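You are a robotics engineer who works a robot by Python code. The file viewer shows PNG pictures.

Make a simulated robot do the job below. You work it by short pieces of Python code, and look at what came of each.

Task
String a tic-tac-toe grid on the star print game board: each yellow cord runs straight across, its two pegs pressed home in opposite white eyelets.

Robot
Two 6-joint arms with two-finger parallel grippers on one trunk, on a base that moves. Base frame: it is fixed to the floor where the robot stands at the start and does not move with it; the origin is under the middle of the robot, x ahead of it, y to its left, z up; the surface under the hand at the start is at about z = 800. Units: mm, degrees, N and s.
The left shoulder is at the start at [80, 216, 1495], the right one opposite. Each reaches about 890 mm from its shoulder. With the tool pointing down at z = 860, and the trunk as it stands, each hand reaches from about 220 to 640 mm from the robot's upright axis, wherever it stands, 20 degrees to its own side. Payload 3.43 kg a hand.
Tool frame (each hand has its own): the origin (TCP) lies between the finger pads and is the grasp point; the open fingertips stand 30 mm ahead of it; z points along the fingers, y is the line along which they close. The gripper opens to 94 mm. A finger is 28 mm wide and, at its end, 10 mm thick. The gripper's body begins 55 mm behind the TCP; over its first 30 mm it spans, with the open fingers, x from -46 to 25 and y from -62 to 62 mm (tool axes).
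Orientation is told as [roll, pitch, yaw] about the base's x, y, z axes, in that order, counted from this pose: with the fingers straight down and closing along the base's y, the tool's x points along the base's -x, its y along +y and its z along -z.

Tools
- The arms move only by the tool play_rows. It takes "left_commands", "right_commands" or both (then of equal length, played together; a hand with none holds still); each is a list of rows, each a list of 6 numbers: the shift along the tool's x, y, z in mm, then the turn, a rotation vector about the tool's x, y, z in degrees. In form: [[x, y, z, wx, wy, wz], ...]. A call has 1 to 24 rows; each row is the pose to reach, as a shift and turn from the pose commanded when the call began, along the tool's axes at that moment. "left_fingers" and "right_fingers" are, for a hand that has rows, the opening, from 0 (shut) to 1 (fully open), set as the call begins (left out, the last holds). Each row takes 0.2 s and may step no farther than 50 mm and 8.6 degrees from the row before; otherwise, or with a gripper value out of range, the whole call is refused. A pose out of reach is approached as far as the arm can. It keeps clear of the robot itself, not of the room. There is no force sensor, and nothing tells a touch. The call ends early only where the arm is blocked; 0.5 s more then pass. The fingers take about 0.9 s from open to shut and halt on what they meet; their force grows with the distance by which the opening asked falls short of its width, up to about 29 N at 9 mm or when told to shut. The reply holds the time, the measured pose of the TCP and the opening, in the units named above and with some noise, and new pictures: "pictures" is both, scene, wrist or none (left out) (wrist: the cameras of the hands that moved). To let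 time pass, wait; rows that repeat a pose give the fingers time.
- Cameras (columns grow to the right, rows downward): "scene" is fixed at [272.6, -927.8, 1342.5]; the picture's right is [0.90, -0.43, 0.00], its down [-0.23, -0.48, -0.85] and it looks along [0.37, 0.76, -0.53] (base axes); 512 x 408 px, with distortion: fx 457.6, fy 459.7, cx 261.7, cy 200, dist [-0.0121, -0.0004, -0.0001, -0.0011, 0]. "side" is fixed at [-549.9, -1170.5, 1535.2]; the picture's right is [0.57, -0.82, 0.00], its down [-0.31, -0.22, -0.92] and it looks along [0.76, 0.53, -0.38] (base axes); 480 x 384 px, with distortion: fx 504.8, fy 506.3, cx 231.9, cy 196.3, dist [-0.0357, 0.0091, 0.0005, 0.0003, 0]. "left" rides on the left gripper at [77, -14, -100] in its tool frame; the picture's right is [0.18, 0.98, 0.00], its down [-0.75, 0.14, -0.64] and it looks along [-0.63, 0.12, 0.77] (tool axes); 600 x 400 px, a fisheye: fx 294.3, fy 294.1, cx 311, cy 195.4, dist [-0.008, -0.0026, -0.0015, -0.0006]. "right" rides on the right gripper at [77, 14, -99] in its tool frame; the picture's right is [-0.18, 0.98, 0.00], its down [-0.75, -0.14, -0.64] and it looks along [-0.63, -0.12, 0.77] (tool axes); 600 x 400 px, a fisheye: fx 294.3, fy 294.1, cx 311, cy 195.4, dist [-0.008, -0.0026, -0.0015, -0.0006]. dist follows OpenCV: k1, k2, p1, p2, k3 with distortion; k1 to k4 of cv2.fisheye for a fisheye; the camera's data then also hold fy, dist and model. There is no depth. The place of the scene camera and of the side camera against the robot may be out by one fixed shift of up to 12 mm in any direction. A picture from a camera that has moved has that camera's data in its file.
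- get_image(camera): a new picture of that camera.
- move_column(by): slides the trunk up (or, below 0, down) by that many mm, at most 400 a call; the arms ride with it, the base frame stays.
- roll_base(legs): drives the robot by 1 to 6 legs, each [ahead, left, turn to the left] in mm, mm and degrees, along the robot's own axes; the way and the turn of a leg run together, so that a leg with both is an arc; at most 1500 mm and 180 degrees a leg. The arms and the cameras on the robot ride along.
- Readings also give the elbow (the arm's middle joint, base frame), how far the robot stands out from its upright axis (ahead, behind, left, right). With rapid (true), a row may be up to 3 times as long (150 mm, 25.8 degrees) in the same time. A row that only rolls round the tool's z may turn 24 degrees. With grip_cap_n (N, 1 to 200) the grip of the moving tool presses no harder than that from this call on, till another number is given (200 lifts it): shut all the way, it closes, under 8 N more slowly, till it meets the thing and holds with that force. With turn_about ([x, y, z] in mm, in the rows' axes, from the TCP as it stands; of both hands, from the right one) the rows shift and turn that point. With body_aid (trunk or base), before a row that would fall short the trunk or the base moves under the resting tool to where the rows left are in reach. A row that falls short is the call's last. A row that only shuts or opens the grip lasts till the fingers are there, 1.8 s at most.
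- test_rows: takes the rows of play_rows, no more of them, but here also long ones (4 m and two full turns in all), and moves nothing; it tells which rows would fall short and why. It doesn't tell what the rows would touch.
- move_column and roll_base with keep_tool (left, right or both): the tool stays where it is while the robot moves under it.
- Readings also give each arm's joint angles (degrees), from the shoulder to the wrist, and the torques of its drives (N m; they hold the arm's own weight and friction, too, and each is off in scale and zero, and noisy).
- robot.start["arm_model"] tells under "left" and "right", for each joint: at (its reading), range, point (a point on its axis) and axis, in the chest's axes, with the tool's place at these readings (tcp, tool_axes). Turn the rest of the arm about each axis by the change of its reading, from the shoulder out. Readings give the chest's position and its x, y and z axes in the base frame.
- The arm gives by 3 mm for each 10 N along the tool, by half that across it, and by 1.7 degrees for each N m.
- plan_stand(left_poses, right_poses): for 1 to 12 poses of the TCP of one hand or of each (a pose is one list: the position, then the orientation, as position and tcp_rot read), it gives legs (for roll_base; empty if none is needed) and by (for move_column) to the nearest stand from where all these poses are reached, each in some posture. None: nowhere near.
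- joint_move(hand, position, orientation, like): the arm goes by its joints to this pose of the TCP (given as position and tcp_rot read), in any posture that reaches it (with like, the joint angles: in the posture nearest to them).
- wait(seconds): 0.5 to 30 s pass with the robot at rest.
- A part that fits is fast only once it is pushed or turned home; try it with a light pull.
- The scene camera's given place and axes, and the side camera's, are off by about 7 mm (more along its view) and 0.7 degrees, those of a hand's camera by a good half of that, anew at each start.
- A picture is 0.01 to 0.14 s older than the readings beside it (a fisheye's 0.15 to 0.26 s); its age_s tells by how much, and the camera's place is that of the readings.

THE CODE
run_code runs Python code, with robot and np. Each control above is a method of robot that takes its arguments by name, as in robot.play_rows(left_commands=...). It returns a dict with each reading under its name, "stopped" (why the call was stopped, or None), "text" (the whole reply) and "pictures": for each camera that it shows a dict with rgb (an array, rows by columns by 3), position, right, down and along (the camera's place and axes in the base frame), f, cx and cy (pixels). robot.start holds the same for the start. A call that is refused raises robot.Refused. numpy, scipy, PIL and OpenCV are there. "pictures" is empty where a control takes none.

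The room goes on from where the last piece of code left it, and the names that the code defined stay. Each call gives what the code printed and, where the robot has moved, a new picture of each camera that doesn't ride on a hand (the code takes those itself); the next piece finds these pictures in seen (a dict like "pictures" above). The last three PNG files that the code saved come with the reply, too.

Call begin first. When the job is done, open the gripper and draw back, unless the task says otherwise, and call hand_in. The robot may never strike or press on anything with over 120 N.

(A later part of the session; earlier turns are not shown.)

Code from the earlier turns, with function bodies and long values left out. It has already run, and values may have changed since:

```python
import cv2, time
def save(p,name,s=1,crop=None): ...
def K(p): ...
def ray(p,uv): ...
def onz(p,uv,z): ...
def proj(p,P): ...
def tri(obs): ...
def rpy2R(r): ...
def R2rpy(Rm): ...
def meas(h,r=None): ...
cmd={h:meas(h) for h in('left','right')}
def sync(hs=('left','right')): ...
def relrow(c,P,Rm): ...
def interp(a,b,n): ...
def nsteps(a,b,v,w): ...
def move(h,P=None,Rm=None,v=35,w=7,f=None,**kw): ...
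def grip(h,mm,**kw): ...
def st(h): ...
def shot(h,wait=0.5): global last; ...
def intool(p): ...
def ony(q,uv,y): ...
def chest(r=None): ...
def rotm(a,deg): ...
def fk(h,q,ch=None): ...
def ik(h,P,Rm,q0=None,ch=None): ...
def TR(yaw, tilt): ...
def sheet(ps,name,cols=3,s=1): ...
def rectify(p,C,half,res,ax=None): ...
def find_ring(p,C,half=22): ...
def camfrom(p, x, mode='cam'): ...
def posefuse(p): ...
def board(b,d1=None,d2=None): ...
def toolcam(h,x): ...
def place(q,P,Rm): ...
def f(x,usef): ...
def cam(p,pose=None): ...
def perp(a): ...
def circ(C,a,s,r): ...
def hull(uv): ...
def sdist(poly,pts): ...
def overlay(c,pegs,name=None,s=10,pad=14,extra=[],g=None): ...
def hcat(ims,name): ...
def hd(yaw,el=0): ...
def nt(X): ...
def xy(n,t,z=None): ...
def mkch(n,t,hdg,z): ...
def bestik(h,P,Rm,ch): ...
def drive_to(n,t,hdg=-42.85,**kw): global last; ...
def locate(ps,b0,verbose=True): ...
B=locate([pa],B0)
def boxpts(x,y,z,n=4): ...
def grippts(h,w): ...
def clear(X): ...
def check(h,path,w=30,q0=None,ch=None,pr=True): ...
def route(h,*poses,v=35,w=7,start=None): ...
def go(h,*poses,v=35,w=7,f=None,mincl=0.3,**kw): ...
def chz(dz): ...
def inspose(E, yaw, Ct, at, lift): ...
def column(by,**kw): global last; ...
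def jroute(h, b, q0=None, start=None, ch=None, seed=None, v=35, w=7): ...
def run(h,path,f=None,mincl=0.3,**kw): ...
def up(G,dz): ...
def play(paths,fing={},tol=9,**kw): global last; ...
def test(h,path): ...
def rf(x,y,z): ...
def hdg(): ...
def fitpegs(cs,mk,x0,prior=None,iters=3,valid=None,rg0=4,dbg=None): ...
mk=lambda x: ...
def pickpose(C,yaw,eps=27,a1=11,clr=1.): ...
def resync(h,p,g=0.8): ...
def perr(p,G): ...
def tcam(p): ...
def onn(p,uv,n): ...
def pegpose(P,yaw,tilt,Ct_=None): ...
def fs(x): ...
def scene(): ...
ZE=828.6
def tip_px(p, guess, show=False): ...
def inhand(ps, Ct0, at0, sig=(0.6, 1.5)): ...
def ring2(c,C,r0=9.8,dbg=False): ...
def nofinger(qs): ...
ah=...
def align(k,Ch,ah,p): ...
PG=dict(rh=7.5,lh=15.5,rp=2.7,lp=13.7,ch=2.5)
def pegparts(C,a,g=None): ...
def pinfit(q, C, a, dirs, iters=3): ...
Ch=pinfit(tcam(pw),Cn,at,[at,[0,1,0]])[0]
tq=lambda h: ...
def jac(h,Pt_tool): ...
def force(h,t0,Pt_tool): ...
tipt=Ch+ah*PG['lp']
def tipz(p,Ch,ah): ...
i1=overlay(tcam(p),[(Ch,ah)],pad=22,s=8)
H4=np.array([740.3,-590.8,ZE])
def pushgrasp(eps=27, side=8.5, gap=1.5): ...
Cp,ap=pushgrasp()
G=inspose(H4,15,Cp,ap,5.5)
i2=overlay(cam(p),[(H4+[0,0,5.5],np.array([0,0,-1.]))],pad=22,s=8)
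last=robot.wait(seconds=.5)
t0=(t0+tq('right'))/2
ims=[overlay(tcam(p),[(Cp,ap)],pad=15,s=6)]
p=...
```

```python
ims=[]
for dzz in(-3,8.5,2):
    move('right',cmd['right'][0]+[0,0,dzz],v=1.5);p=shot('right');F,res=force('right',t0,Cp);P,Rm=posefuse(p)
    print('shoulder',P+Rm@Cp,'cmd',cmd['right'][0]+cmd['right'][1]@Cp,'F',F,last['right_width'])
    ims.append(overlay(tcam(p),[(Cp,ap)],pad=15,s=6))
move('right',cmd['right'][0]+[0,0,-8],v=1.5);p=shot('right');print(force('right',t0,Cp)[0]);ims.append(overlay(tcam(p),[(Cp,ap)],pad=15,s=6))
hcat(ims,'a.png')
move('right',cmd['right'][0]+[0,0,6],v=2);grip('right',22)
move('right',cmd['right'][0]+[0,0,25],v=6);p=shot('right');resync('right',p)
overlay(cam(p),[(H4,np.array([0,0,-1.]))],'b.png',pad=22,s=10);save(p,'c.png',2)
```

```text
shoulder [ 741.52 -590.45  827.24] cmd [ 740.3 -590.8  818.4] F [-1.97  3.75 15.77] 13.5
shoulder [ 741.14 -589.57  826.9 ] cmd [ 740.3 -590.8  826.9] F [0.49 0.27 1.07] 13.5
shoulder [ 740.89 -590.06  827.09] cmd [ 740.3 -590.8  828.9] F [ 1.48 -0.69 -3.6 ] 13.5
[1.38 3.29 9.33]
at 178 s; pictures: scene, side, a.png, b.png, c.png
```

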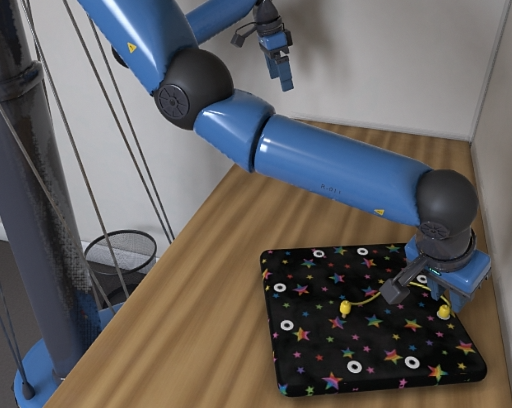

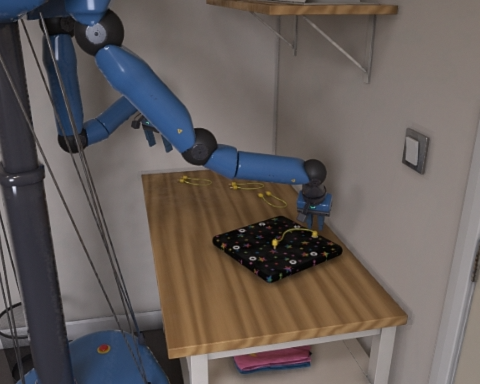

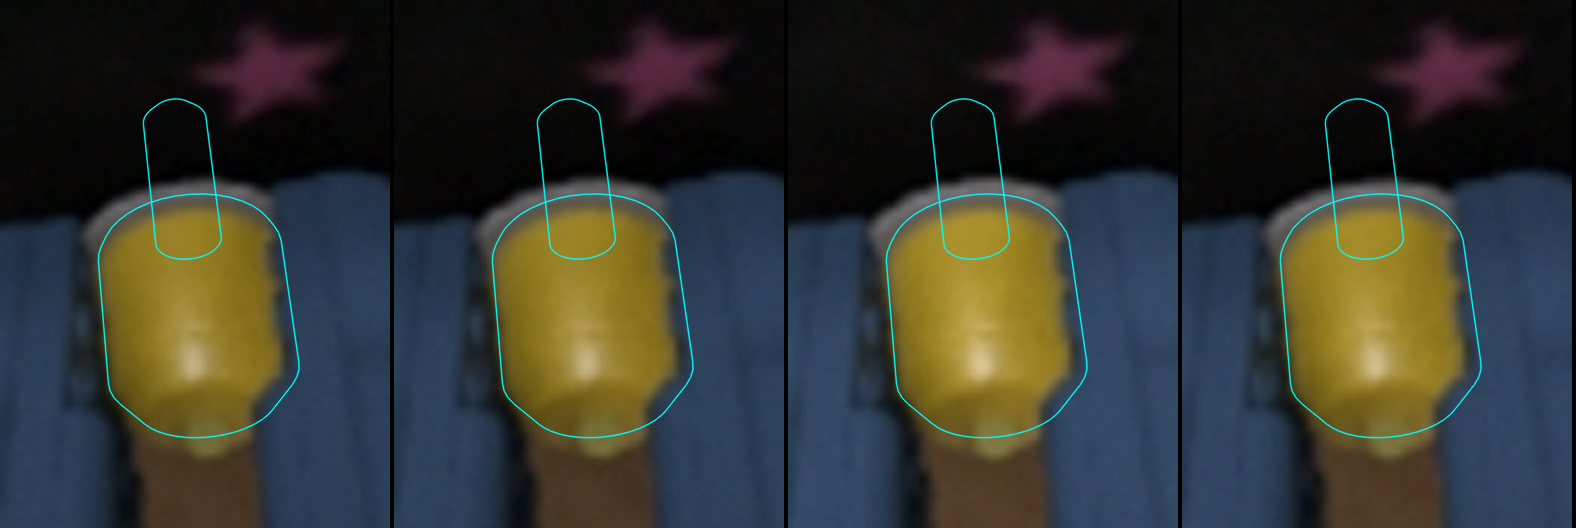

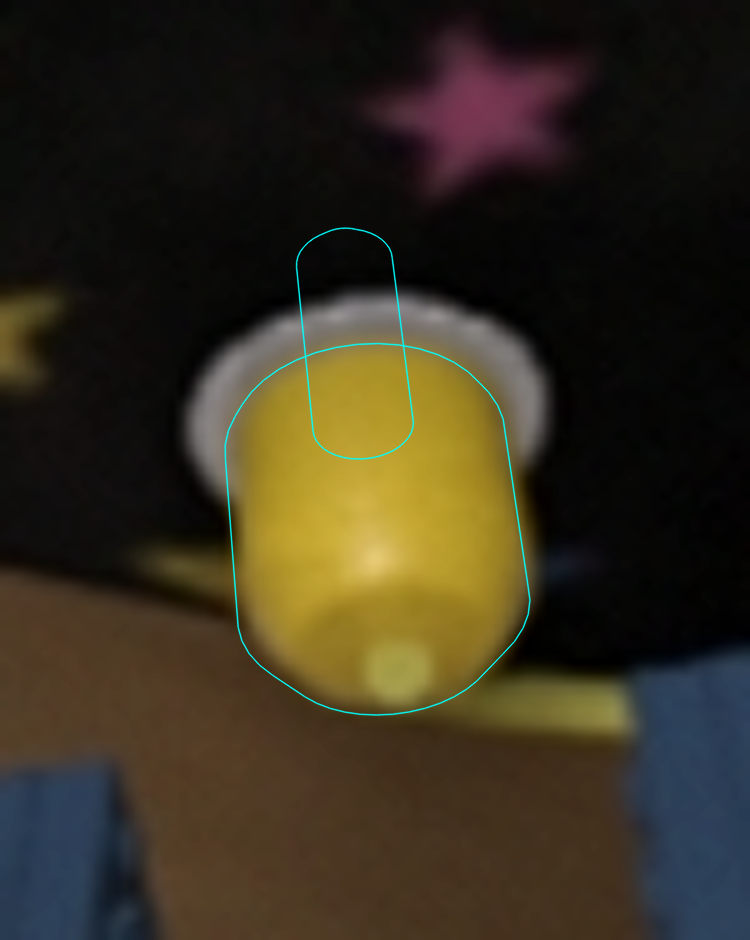

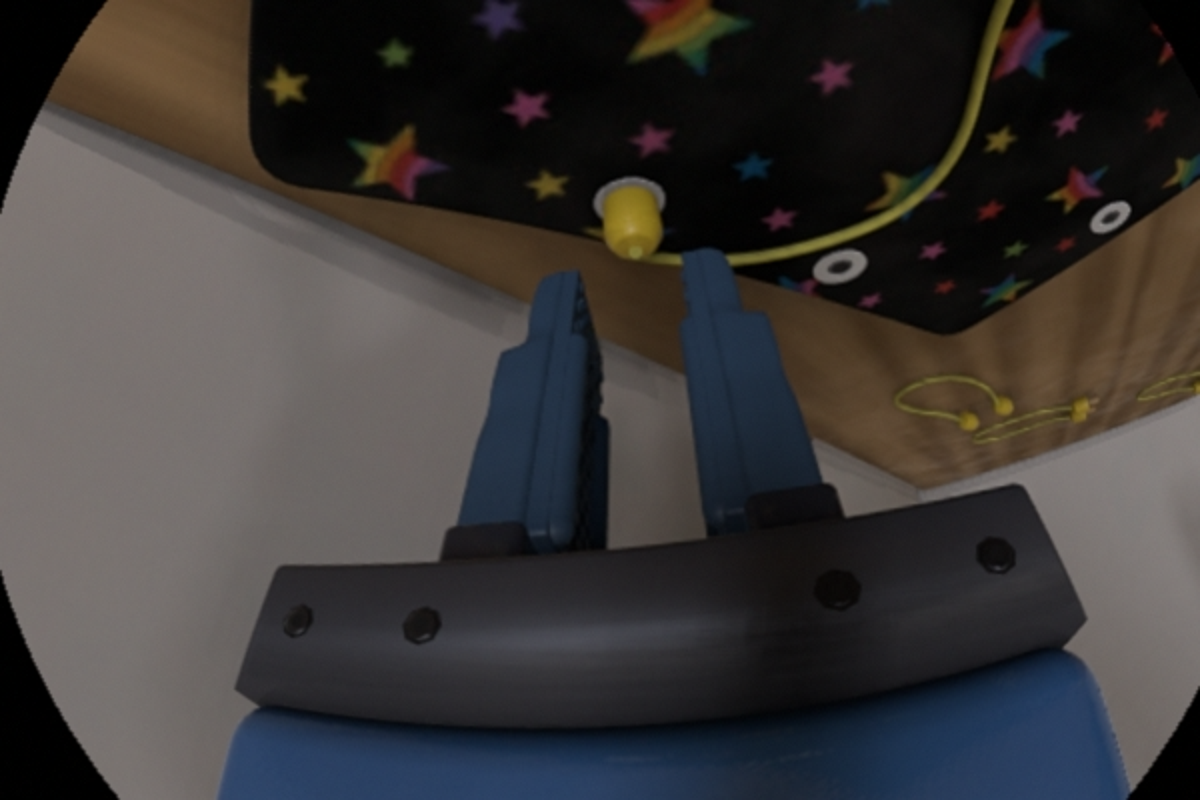

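```python
a=(cmd['right'][0]+[-15,5,40],cmd['right'][1]);b=(np.array([620,-510,915.]),TR(45,-10));c_=(np.array([610,-500,915.]),TR(62,-45))
run('right',route('right',a,b,v=25),f=24,mincl=20);pA=shot('right');resync('right',pA,.5)
run('right',route('right',c_,v=25),mincl=20);pB=shot('right');resync('right',pB,.5);st('right')
B=locate([pA,pB],B)
def heads(p,z,minarea=150):
    c=cam(p);im=c['rgb'].astype(np.float32);Y=(im[...,1]-im[...,2]-.3*im[...,0]>12)&(im[...,0]>im[...,1]*1.08)&(im[...,0]<im[...,1]*1.5)
    m=cv2.morphologyEx(Y.astype(np.uint8),cv2.MORPH_OPEN,cv2.getStructuringElement(cv2.MORPH_ELLIPSE,(11,11)))
    n,l,s,cen=cv2.connectedComponentsWithStats(m);return [(onz(c,cen[i],z)[0],s[i,4]) for i in range(1,n) if s[i,4]>minarea]
print(heads(pA,835.3),heads(pB,835.3))
save(pA,'a.png',2);save(pB,'b.png',2)
```

```text
ik err 0.0 maxstep 8 end [  11.   15.    0.   85.  -10. -101.  -83.] |q5|max 101.0 {'fing': 45.8, 'body': 37.2, 'cam': 112.5, 'wrist': 91.0, 'elbow': 235.2}
ik err 0.0 maxstep 6 end [ -4.  11.   0.  80. -45. -95. -86.] |q5|max 101.0 {'fing': 53.4, 'body': 93.5, 'cam': 190.9, 'wrist': 151.1, 'elbow': 227.1}
right [ 610.5 -500.1  915.5] [ 0.1 44.9 61.7] err [ 0.1  -0.16  0.3 ] [ 0.07  0.01 -0.22] w 24.1 q [ -4.1  10.8   0.   80.2 -44.8 -95.8 -85.7] t 182.6
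board [ 642.23 -511.91  828.52  -20.17] rings [0, 3, 0, 1, 2, 3] rms 0.29
[(array([ 601.56, -528.78,  835.3 ]), np.int32(543)), (array([ 740.84, -591.34,  835.3 ]), np.int32(301))] [(array([ 600.92, -532.94,  835.3 ]), np.int32(433)), (array([ 741.52, -591.59,  835.3 ]), np.int32(271))]
at 183 s; pictures: scene, side, a.png, b.png
```

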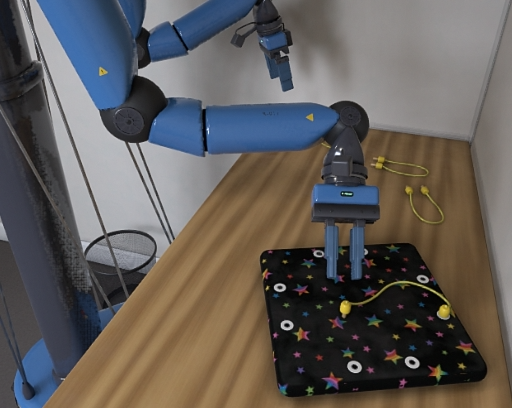

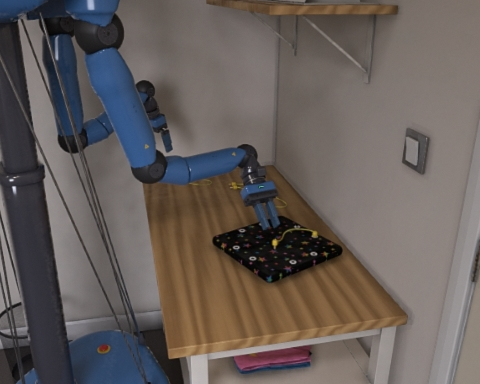

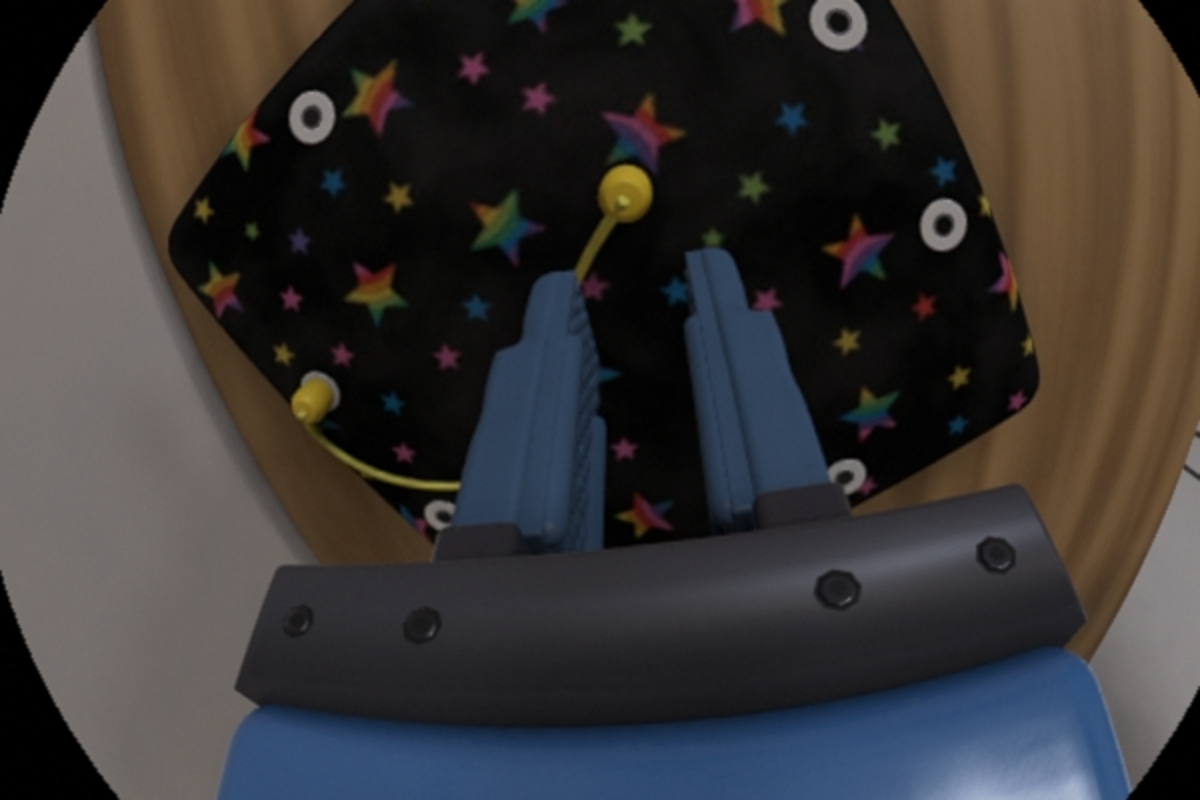

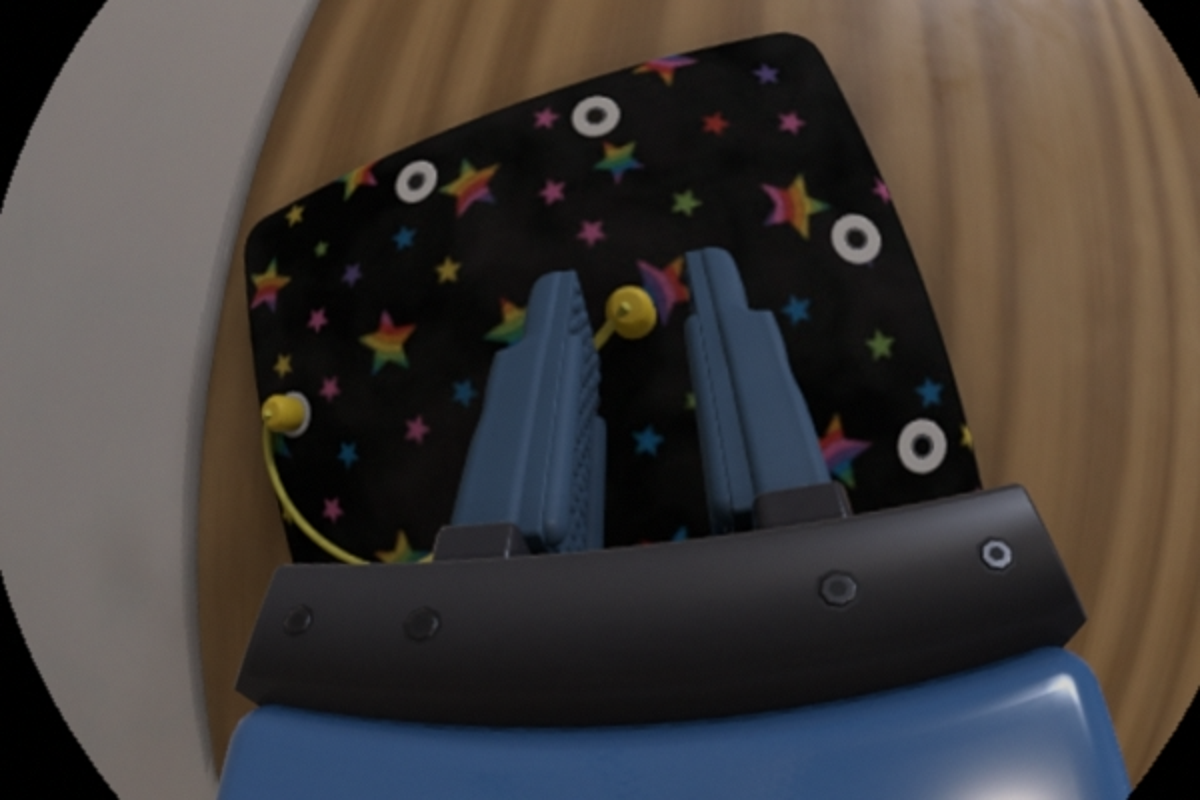

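```python
run('right',route('right',(np.array([600,-520,915.]),TR(20,0)),(np.array([580,-520,905.]),TR(-25,20)),v=25),f=40,mincl=20);pC=shot('right');resync('right',pC,.5)
sc=scene()
cA,cB,cC=cam(pA),cam(pB),cam(pC)
X,e=tri([(cA,[623/2-.5,203/2-.5]),(cB,[624/2-.5,307/2-.5])]);print(X,e)
X2,e=tri([(cA,[626/2-.5,194/2-.5]),(cB,[631/2-.5,312/2-.5])]);print(X2,e)
save(pC,'a.png',2);save(sc,'b.png',8,(320,275,400,335))
```

```text
ik err 0.0 maxstep 5 end [ 24.  -0.   0. 100.   8. -82. -24.] |q5|max 101.0 {'fing': 44.5, 'body': 98.3, 'cam': 128.7, 'wrist': 159.4, 'elbow': 223.0}
[ 602.08 -530.01  859.91] [[-1.0, 0.4], [1.0, -0.1]]
[ 601.09 -529.89  850.22] [[-0.7, 0.3], [0.7, -0.0]]
at 187 s; pictures: scene, side, a.png, b.png
```

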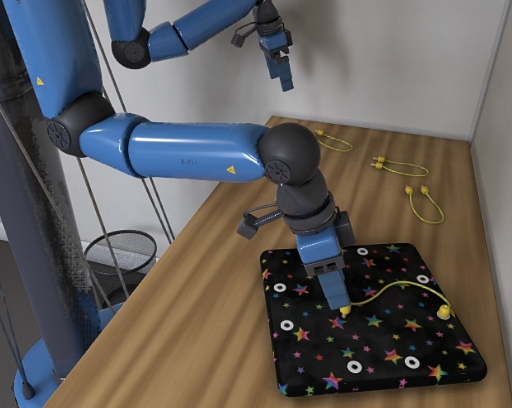

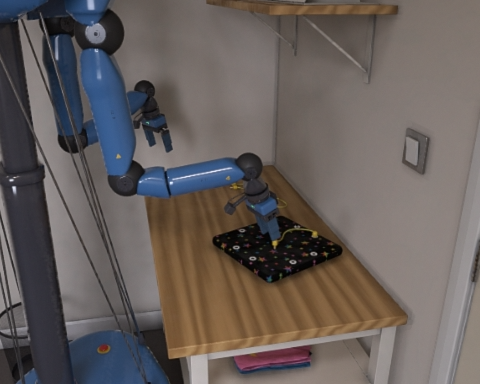

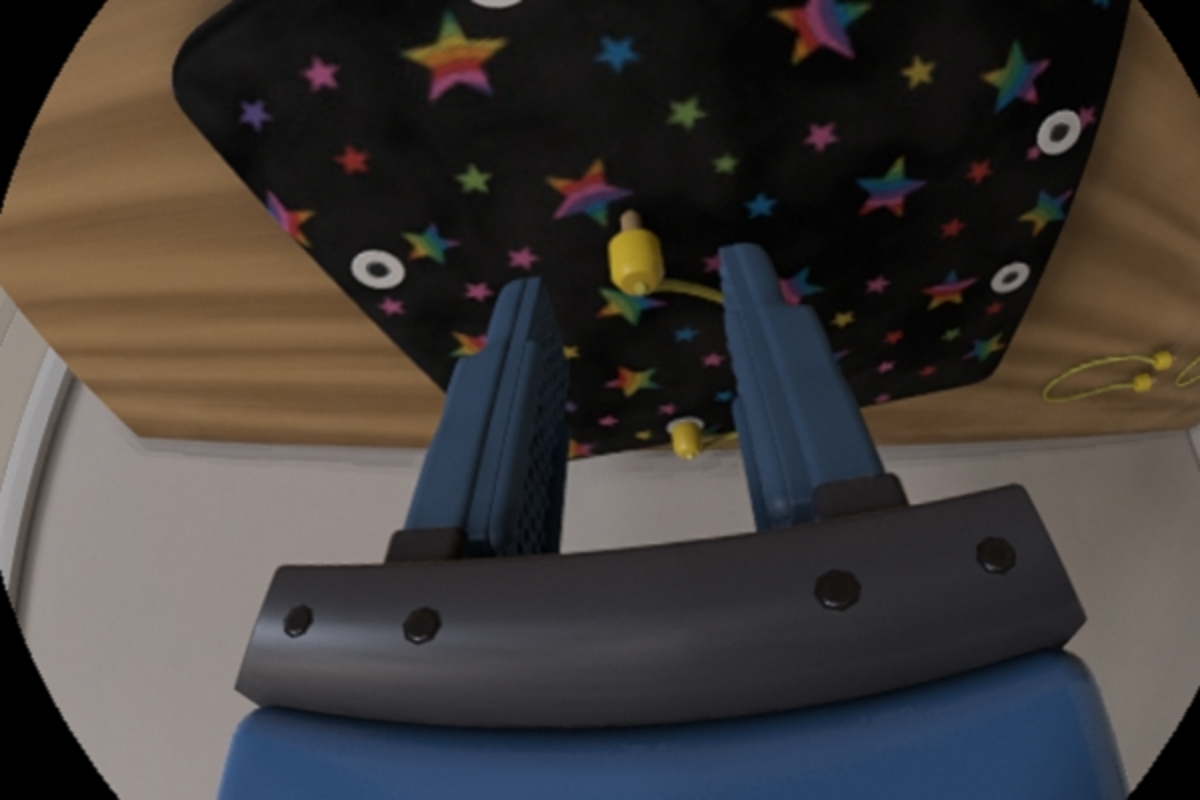

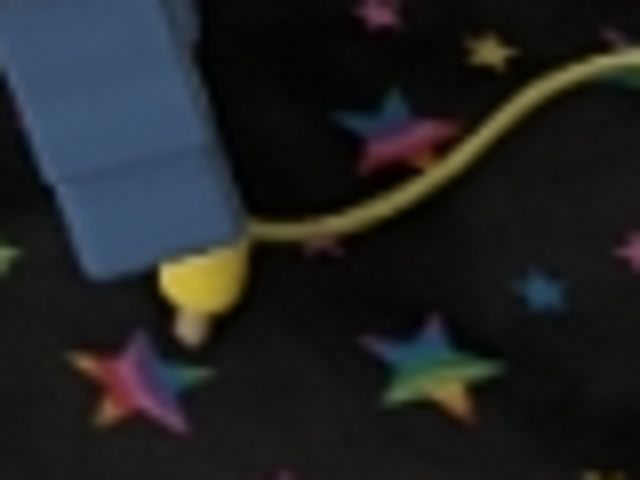

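```python
def mkup(x):
    a=np.array([x[3]/100,x[4]/100,-1]);a/=np.linalg.norm(a);return (x[:3],a,PG)
cs=[cA,cB,cC]
x,e,n=fitpegs(cs,mkup,[601,-530,842,0,0]);print(x,e,n)
C2,a2,_=mkup(x);print(C2,a2,C2+a2*PG['lp'])
hcat([overlay(cc,[(C2,a2)],pad=12) for cc in cs],'a.png')
```

```text
[ 600.91 -530.44  839.78    4.28   -3.12] 1.143133477906567 250
[ 600.91 -530.44  839.78] [ 0.04 -0.03 -1.  ] [ 601.5  -530.87  826.1 ]
at 187 s; pictures: a.png
```

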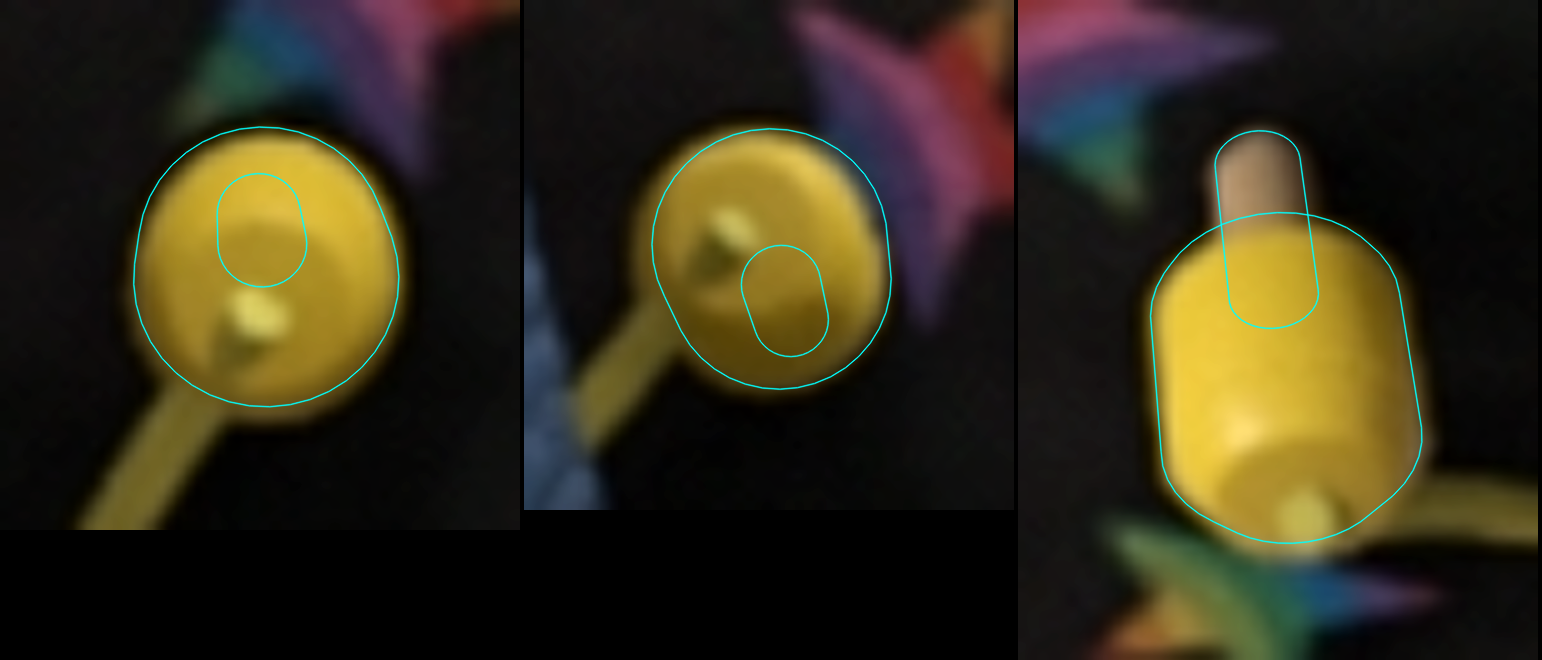

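```python
C2=np.array([601.,-530.3,841.]);DN=np.array([0,0,-1.])
Cp,ap=pushgrasp(27,7.5,2.5)
G=inspose(C2,12,Cp,ap,0)
run('right',route('right',up(G,28),v=15,w=5),f=28,mincl=10);p=shot('right');resync('right',p,.5)
x,e,n=fitpegs([cam(p)],lambda x:(np.r_[x,841.],DN,PG),C2[:2],valid=nofinger([p]));print(x,e,n)
i1=overlay(cam(p),[(C2,DN)],pad=30,s=7)
move('right',*G,v=5);p=shot('right');print(perr(p,G));i2=overlay(cam(p),[(C2,DN)],pad=30,s=7)
hcat([i1,i2],'a.png')
```

```text
ik err 0.0 maxstep 6 end [ 31.   6.   0.  91.  25. -87. -68.] |q5|max 87.0 {'fing': 43.8, 'body': 114.7, 'cam': 111.1, 'wrist': 165.8, 'elbow': 282.4}
[ 600.32 -530.17] 0.9408578389289538 114
[ 0.52 -0.61  0.25 -0.15  0.12 -0.09]
at 191 s; pictures: scene, side, a.png
```

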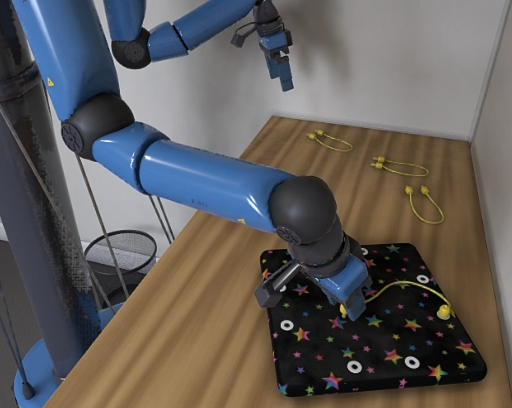

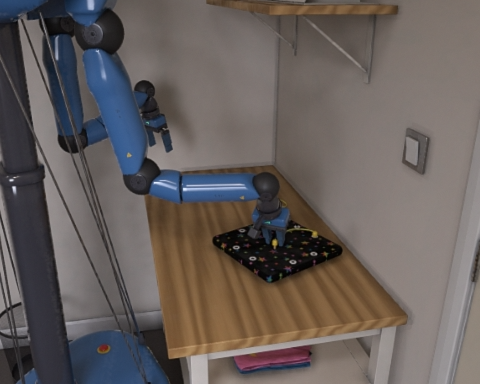

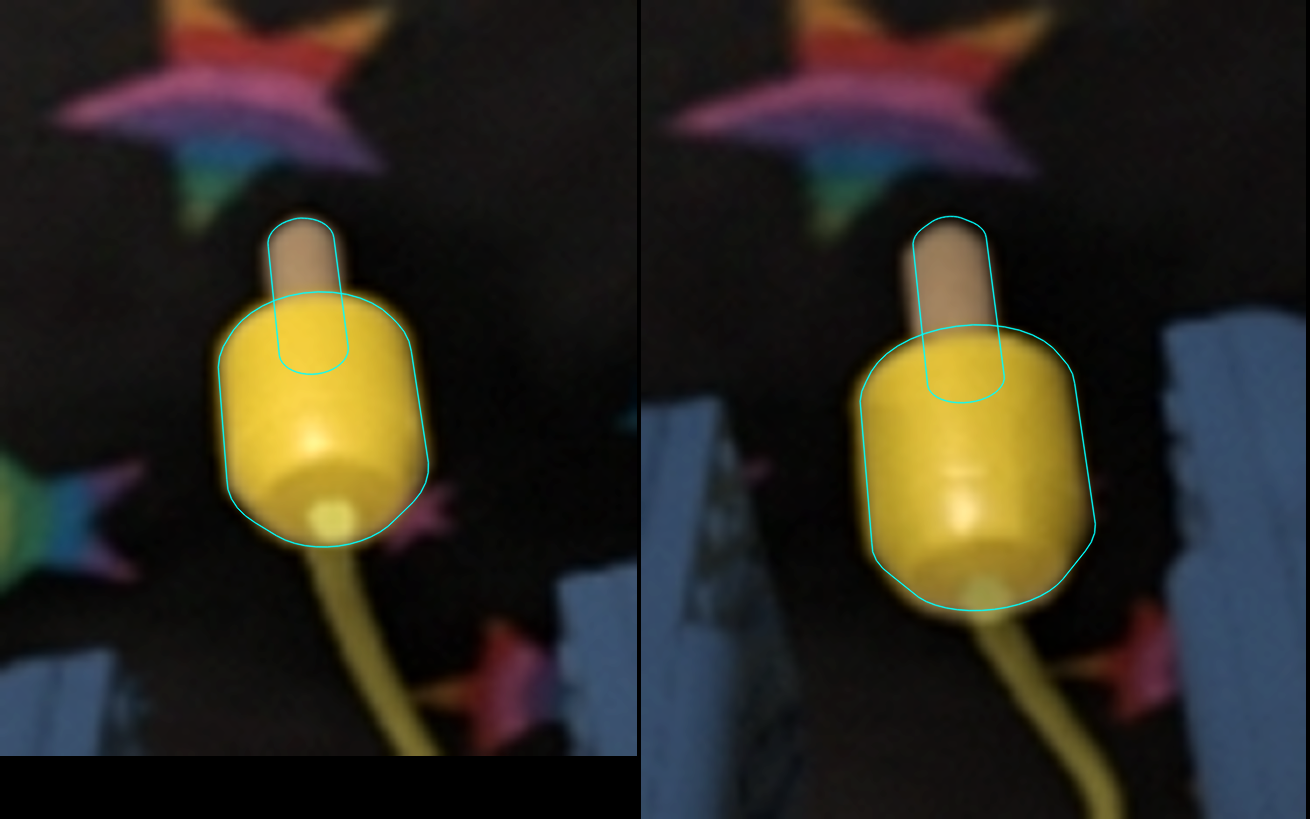

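```python
grip('right',0);p1=shot('right');print(last['right_width'])
Pg=(posefuse(p)[0]+posefuse(p1)[0])/2;Rg=posefuse(p1)[1]
def tipconstr(q,C0,a,Pg,Rg,ztip):
    # in-hand shoulder point: pin outline + tip on the plane z=ztip at the grasp
    n=Rg.T@[0,0,1.];C=C0+a*((ztip-(Pg+Rg@(C0+a*PG['lp']))[2])/(n@a));d=np.cross(n,[0,1,0]);d/=np.linalg.norm(d)
    return pinfit(q,C,a,[d,[0,1,0]])
print(tipconstr(tcam(p1),Cp,ap,Pg,Rg,827.3));print(Rg.T@(C2-Pg),Cp)
resync('right',p1,.5)
move('right',cmd['right'][0]+[0,0,12],v=6)
Ch=Rg.T@(C2-Pg);Ch[1]=0;ah=ap
EY=board(B);EY[:,2]=ZE
run('right',route('right',inspose(EY[1],-5,Ch,ah,PG['lp']+12),v=10,w=4),mincl=8);p=shot('right');resync('right',p,.5)
r_=pinfit(tcam(p),Ch,ah,[ah,[0,1,0]]);print(r_);Ch=r_[0]
print(align(1,Ch,ah,p));hcat([overlay(tcam(q),[(Ch,ah)],pad=30,s=7) for q in(p1,p)],'a.png');save(p,'b.png',2)
```

```text
13.4
(array([ 7.88,  0.36, 35.58]), array([-0.48,  0.36]), np.float64(0.4876198155793129), np.float64(0.35510353306947123), 69)
[ 8.49  0.94 35.28] [ 8.45  0.   35.63]
ik err 0.0 maxstep 2 end [ 40.  -8.   0. 103.  23. -82. -60.] |q5|max 84.0 {'fing': 27.7, 'body': 98.5, 'cam': 96.9, 'wrist': 149.6, 'elbow': 286.5}
(array([ 8.23,  0.36, 34.77]), array([-0.57,  0.36]), np.float64(0.5233030050759448), np.float64(0.37641537504307204), 70)
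ring (array([ 515.85, -509.21,  828.6 ]), np.float64(9.75), np.float64(0.11), 90) tip [ 515.63 -507.63  841.54] axis [ 0.  0. -1.]
[  0.22  -1.57 -12.94]
at 196 s; pictures: scene, side, a.png, b.png
```

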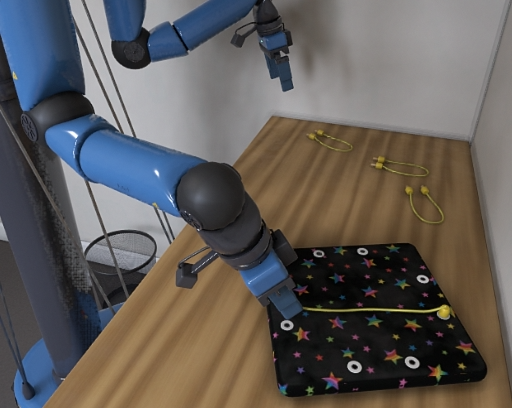

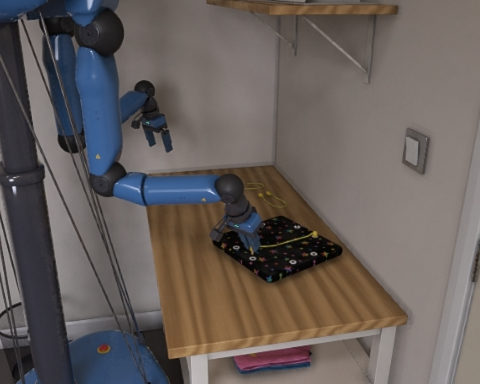

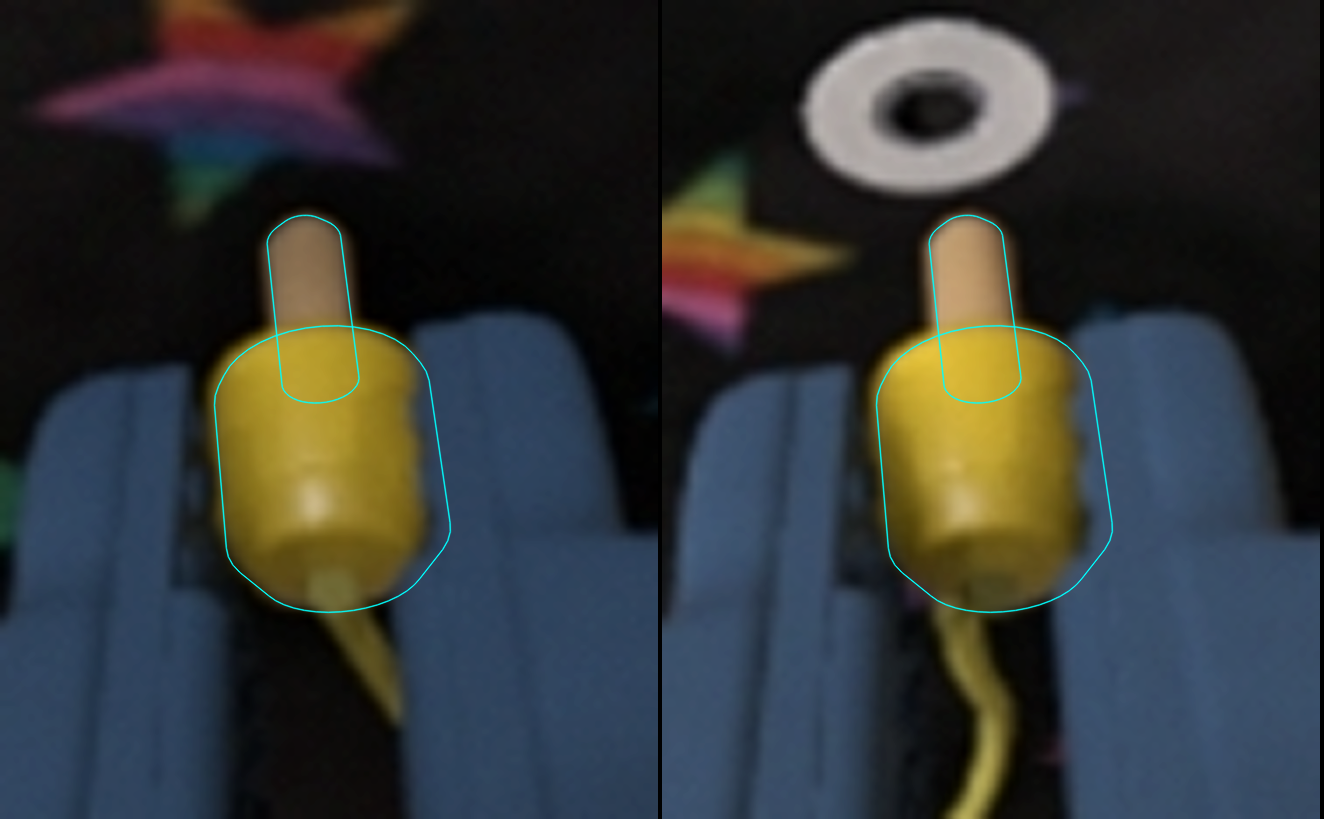

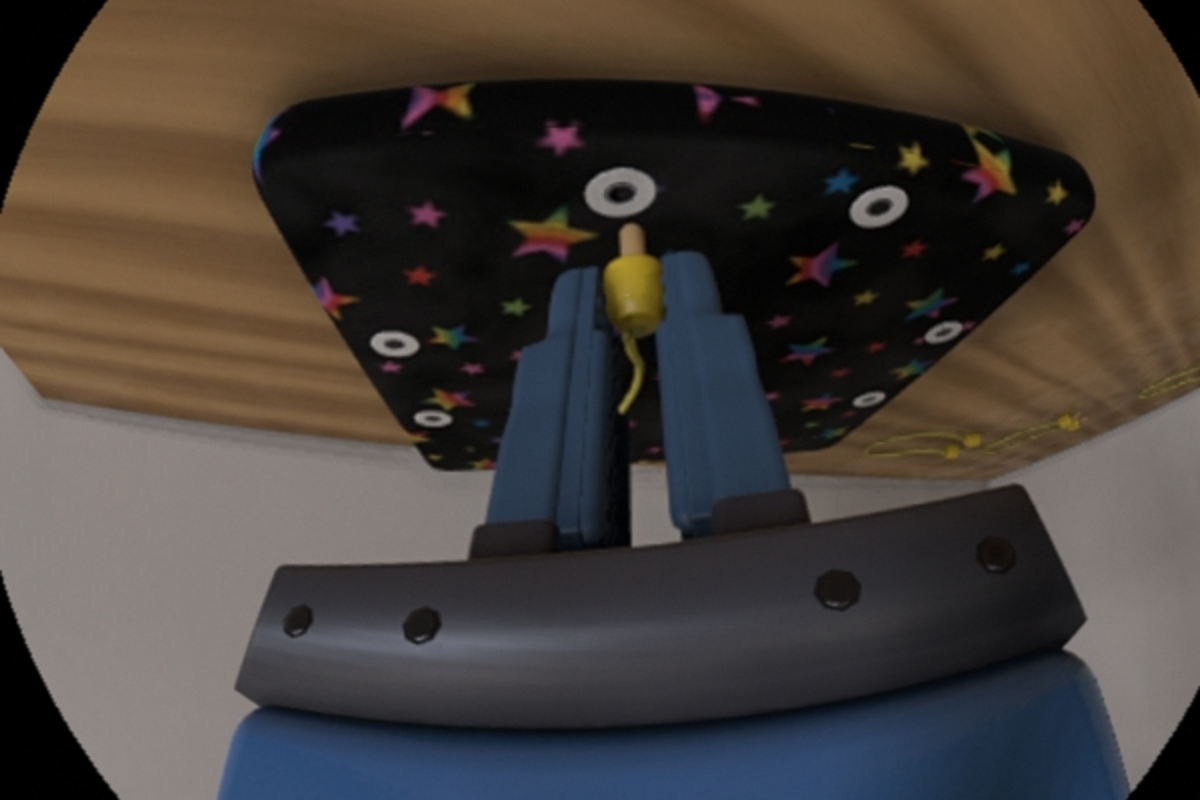

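```python
def avgtq(h,n=2):
    global last
    a=[tq(h)]
    for i in range(n): last=robot.wait(seconds=.5);a.append(tq(h))
    return np.mean(a,0)
def lineup(k,Ch,ah,p):
    h='right';ds=[];rings=[]
    d=align(k,Ch,ah,p);move(h,cmd[h][0]+d+[0,0,5],v=4)
    p=shot(h);d=align(k,Ch,ah,p);move(h,cmd[h][0]+[d[0]*.7,d[1]*.7,(d[2]+5)*.6-2.5],v=2)
    p=shot(h);d=align(k,Ch,ah,p);print('left over',d)
    move(h,cmd[h][0]+[d[0]*.5,d[1]*.5,(d[2]+2.5)*.5-1],v=2)
    return p
def press(Ch,ah,depth,fmax,step=2,show=None):
    # lower until the shoulder (measured) is at ZE+depth or the force reaches fmax
    h='right';ims=[];pt=Ch+ah*8
    for i in range(16):
        move(h,cmd[h][0]+[0,0,-step],v=1);p=shot(h);F,_=force(h,t0,pt);P,Rm=posefuse(p);s=P+Rm@Ch
        print('sh',s,'cmdz %.1f'%(cmd[h][0]+cmd[h][1]@Ch)[2],'F',F.round(1),last['right_width'])
        ims.append(overlay(tcam(p),[(Ch,ah)],pad=15,s=5))
        if F[2]>=fmax or (depth is not None and s[2]<=ZE+depth): break
        if s[2]>ZE+8.5 and F[2]>2.5:
            move(h,cmd[h][0]+np.r_[np.clip(F[:2]*.4,-.8,.8),0],v=1)
            if F[2]>8: print('BLOCKED at the mouth');break
    if show: hcat([ims[j] for j in sorted(set(np.linspace(0,len(ims)-1,5).round().astype(int)))],show)
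    return p,F,s
p=lineup(1,Ch,ah,p);t0=avgtq('right')
p,F,s=press(Ch,ah,None,11.5,show='a.png')
```

```text
ring (array([ 515.85, -509.21,  828.6 ]), np.float64(9.75), np.float64(0.11), 90) tip [ 515.63 -507.63  841.54] axis [ 0.  0. -1.]
ring (array([ 514.94, -508.3 ,  828.6 ]), np.float64(9.69), np.float64(0.1), 79) tip [ 515.21 -508.61  832.94] axis [ 0.01  0.   -1.  ]
ring (array([ 515.18, -507.69,  828.6 ]), np.float64(9.72), np.float64(0.11), 78) tip [ 515.51 -508.06  830.76] axis [ 0.01  0.   -1.  ]
left over [-0.33  0.36 -2.16]
sh [ 516.14 -507.56  841.49] cmdz 842.2 F [ 0.3 -0.   0. ] 13.4
sh [ 516.   -508.14  839.45] cmdz 840.2 F [-0.9 -1.   0.8] 13.4
sh [ 515.52 -508.56  839.16] cmdz 838.2 F [-0.1 -0.4  0.5] 13.4
sh [ 515.06 -508.25  834.79] cmdz 836.2 F [ 0.4 -0.2  0.7] 13.4
sh [ 514.93 -508.23  834.88] cmdz 834.2 F [-0.6 -1.2  2.1] 13.4
sh [ 515.7  -507.85  834.72] cmdz 832.2 F [0.1 0.1 3.8] 13.4
sh [ 514.78 -507.24  833.01] cmdz 830.2 F [-0.   1.   5.9] 13.4
sh [ 515.98 -507.81  829.16] cmdz 828.2 F [-0.3  0.7  5.3] 13.4
sh [ 515.29 -508.3   829.37] cmdz 826.2 F [0.2 0.9 6.3] 13.4
sh [ 515.27 -507.66  829.13] cmdz 824.2 F [-0.2  1.6 10.8] 13.4
sh [ 515.47 -508.14  829.44] cmdz 822.2 F [ 0.5  1.8 14.9] 13.4
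at 213 s; pictures: scene, side, a.png
```

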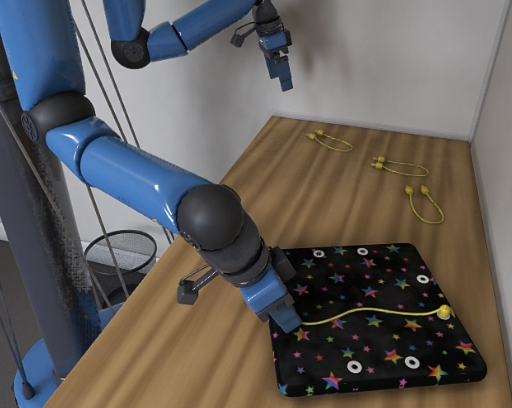

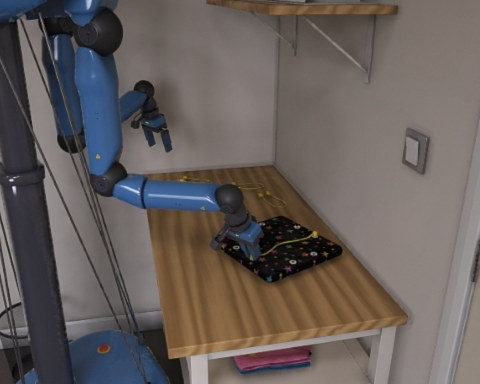

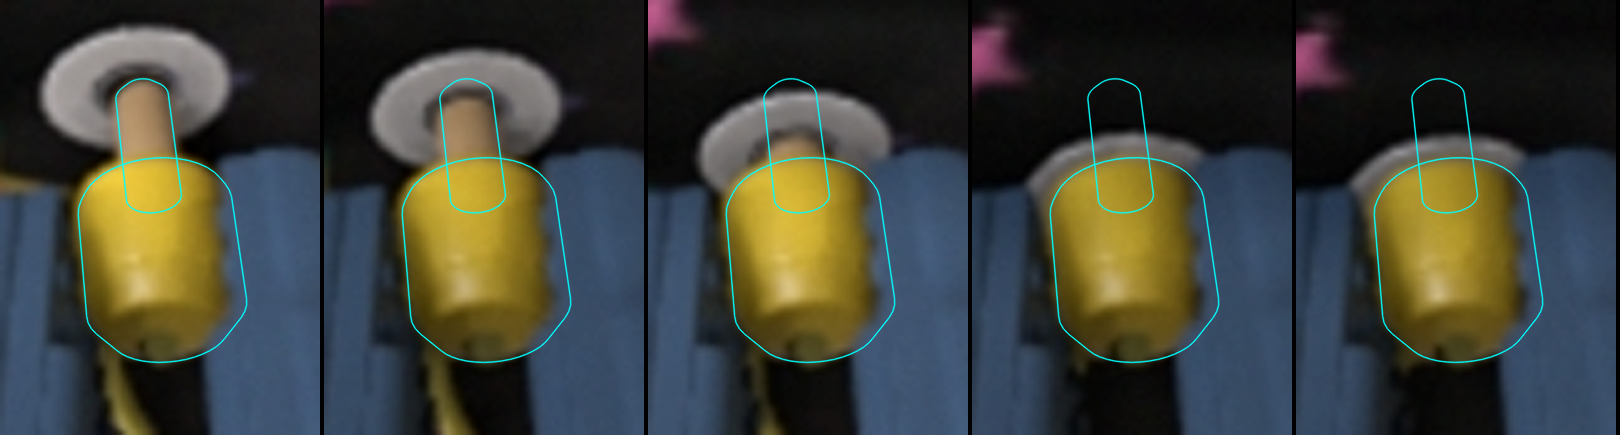

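```python
def release(s,Ch):
    h='right';cz=(cmd[h][0]+cmd[h][1]@Ch)[2]
    move(h,cmd[h][0]+[0,0,s[2]-cz-.7],v=2);grip(h,22)
    move(h,cmd[h][0]+[0,0,28],v=6);p=shot(h);resync(h,p,.5);return p
p=release(s,Ch);overlay(cam(p),[(np.r_[s[:2],ZE],DN)],'a.png',pad=22,s=8)
run('right',route('right',up(cmd['right'],30),(np.array([620,-530,940.]),TR(-20,-5)),v=25),f=94,mincl=10);pA=shot('right');resync('right',pA,.5)
B=locate([pA],B);save(pA,'b.png',2)
save(rectify(cam(pA),np.r_[B[:2],833],170,.4,(hd(B[3]),hd(B[3]-90)))[0],'c.png')
```

```text
ik err 0.0 maxstep 8 end [  17.   19.    0.   83.   -2. -107.  -23.] |q5|max 107.0 {'fing': 45.2, 'body': 116.8, 'cam': 139.1, 'wrist': 142.0, 'elbow': 224.7}
board [ 642.53 -512.03  828.35  -20.2 ] rings [2, 5, 6, 7] rms 0.08
at 219 s; pictures: scene, side, a.png, b.png, c.png
```

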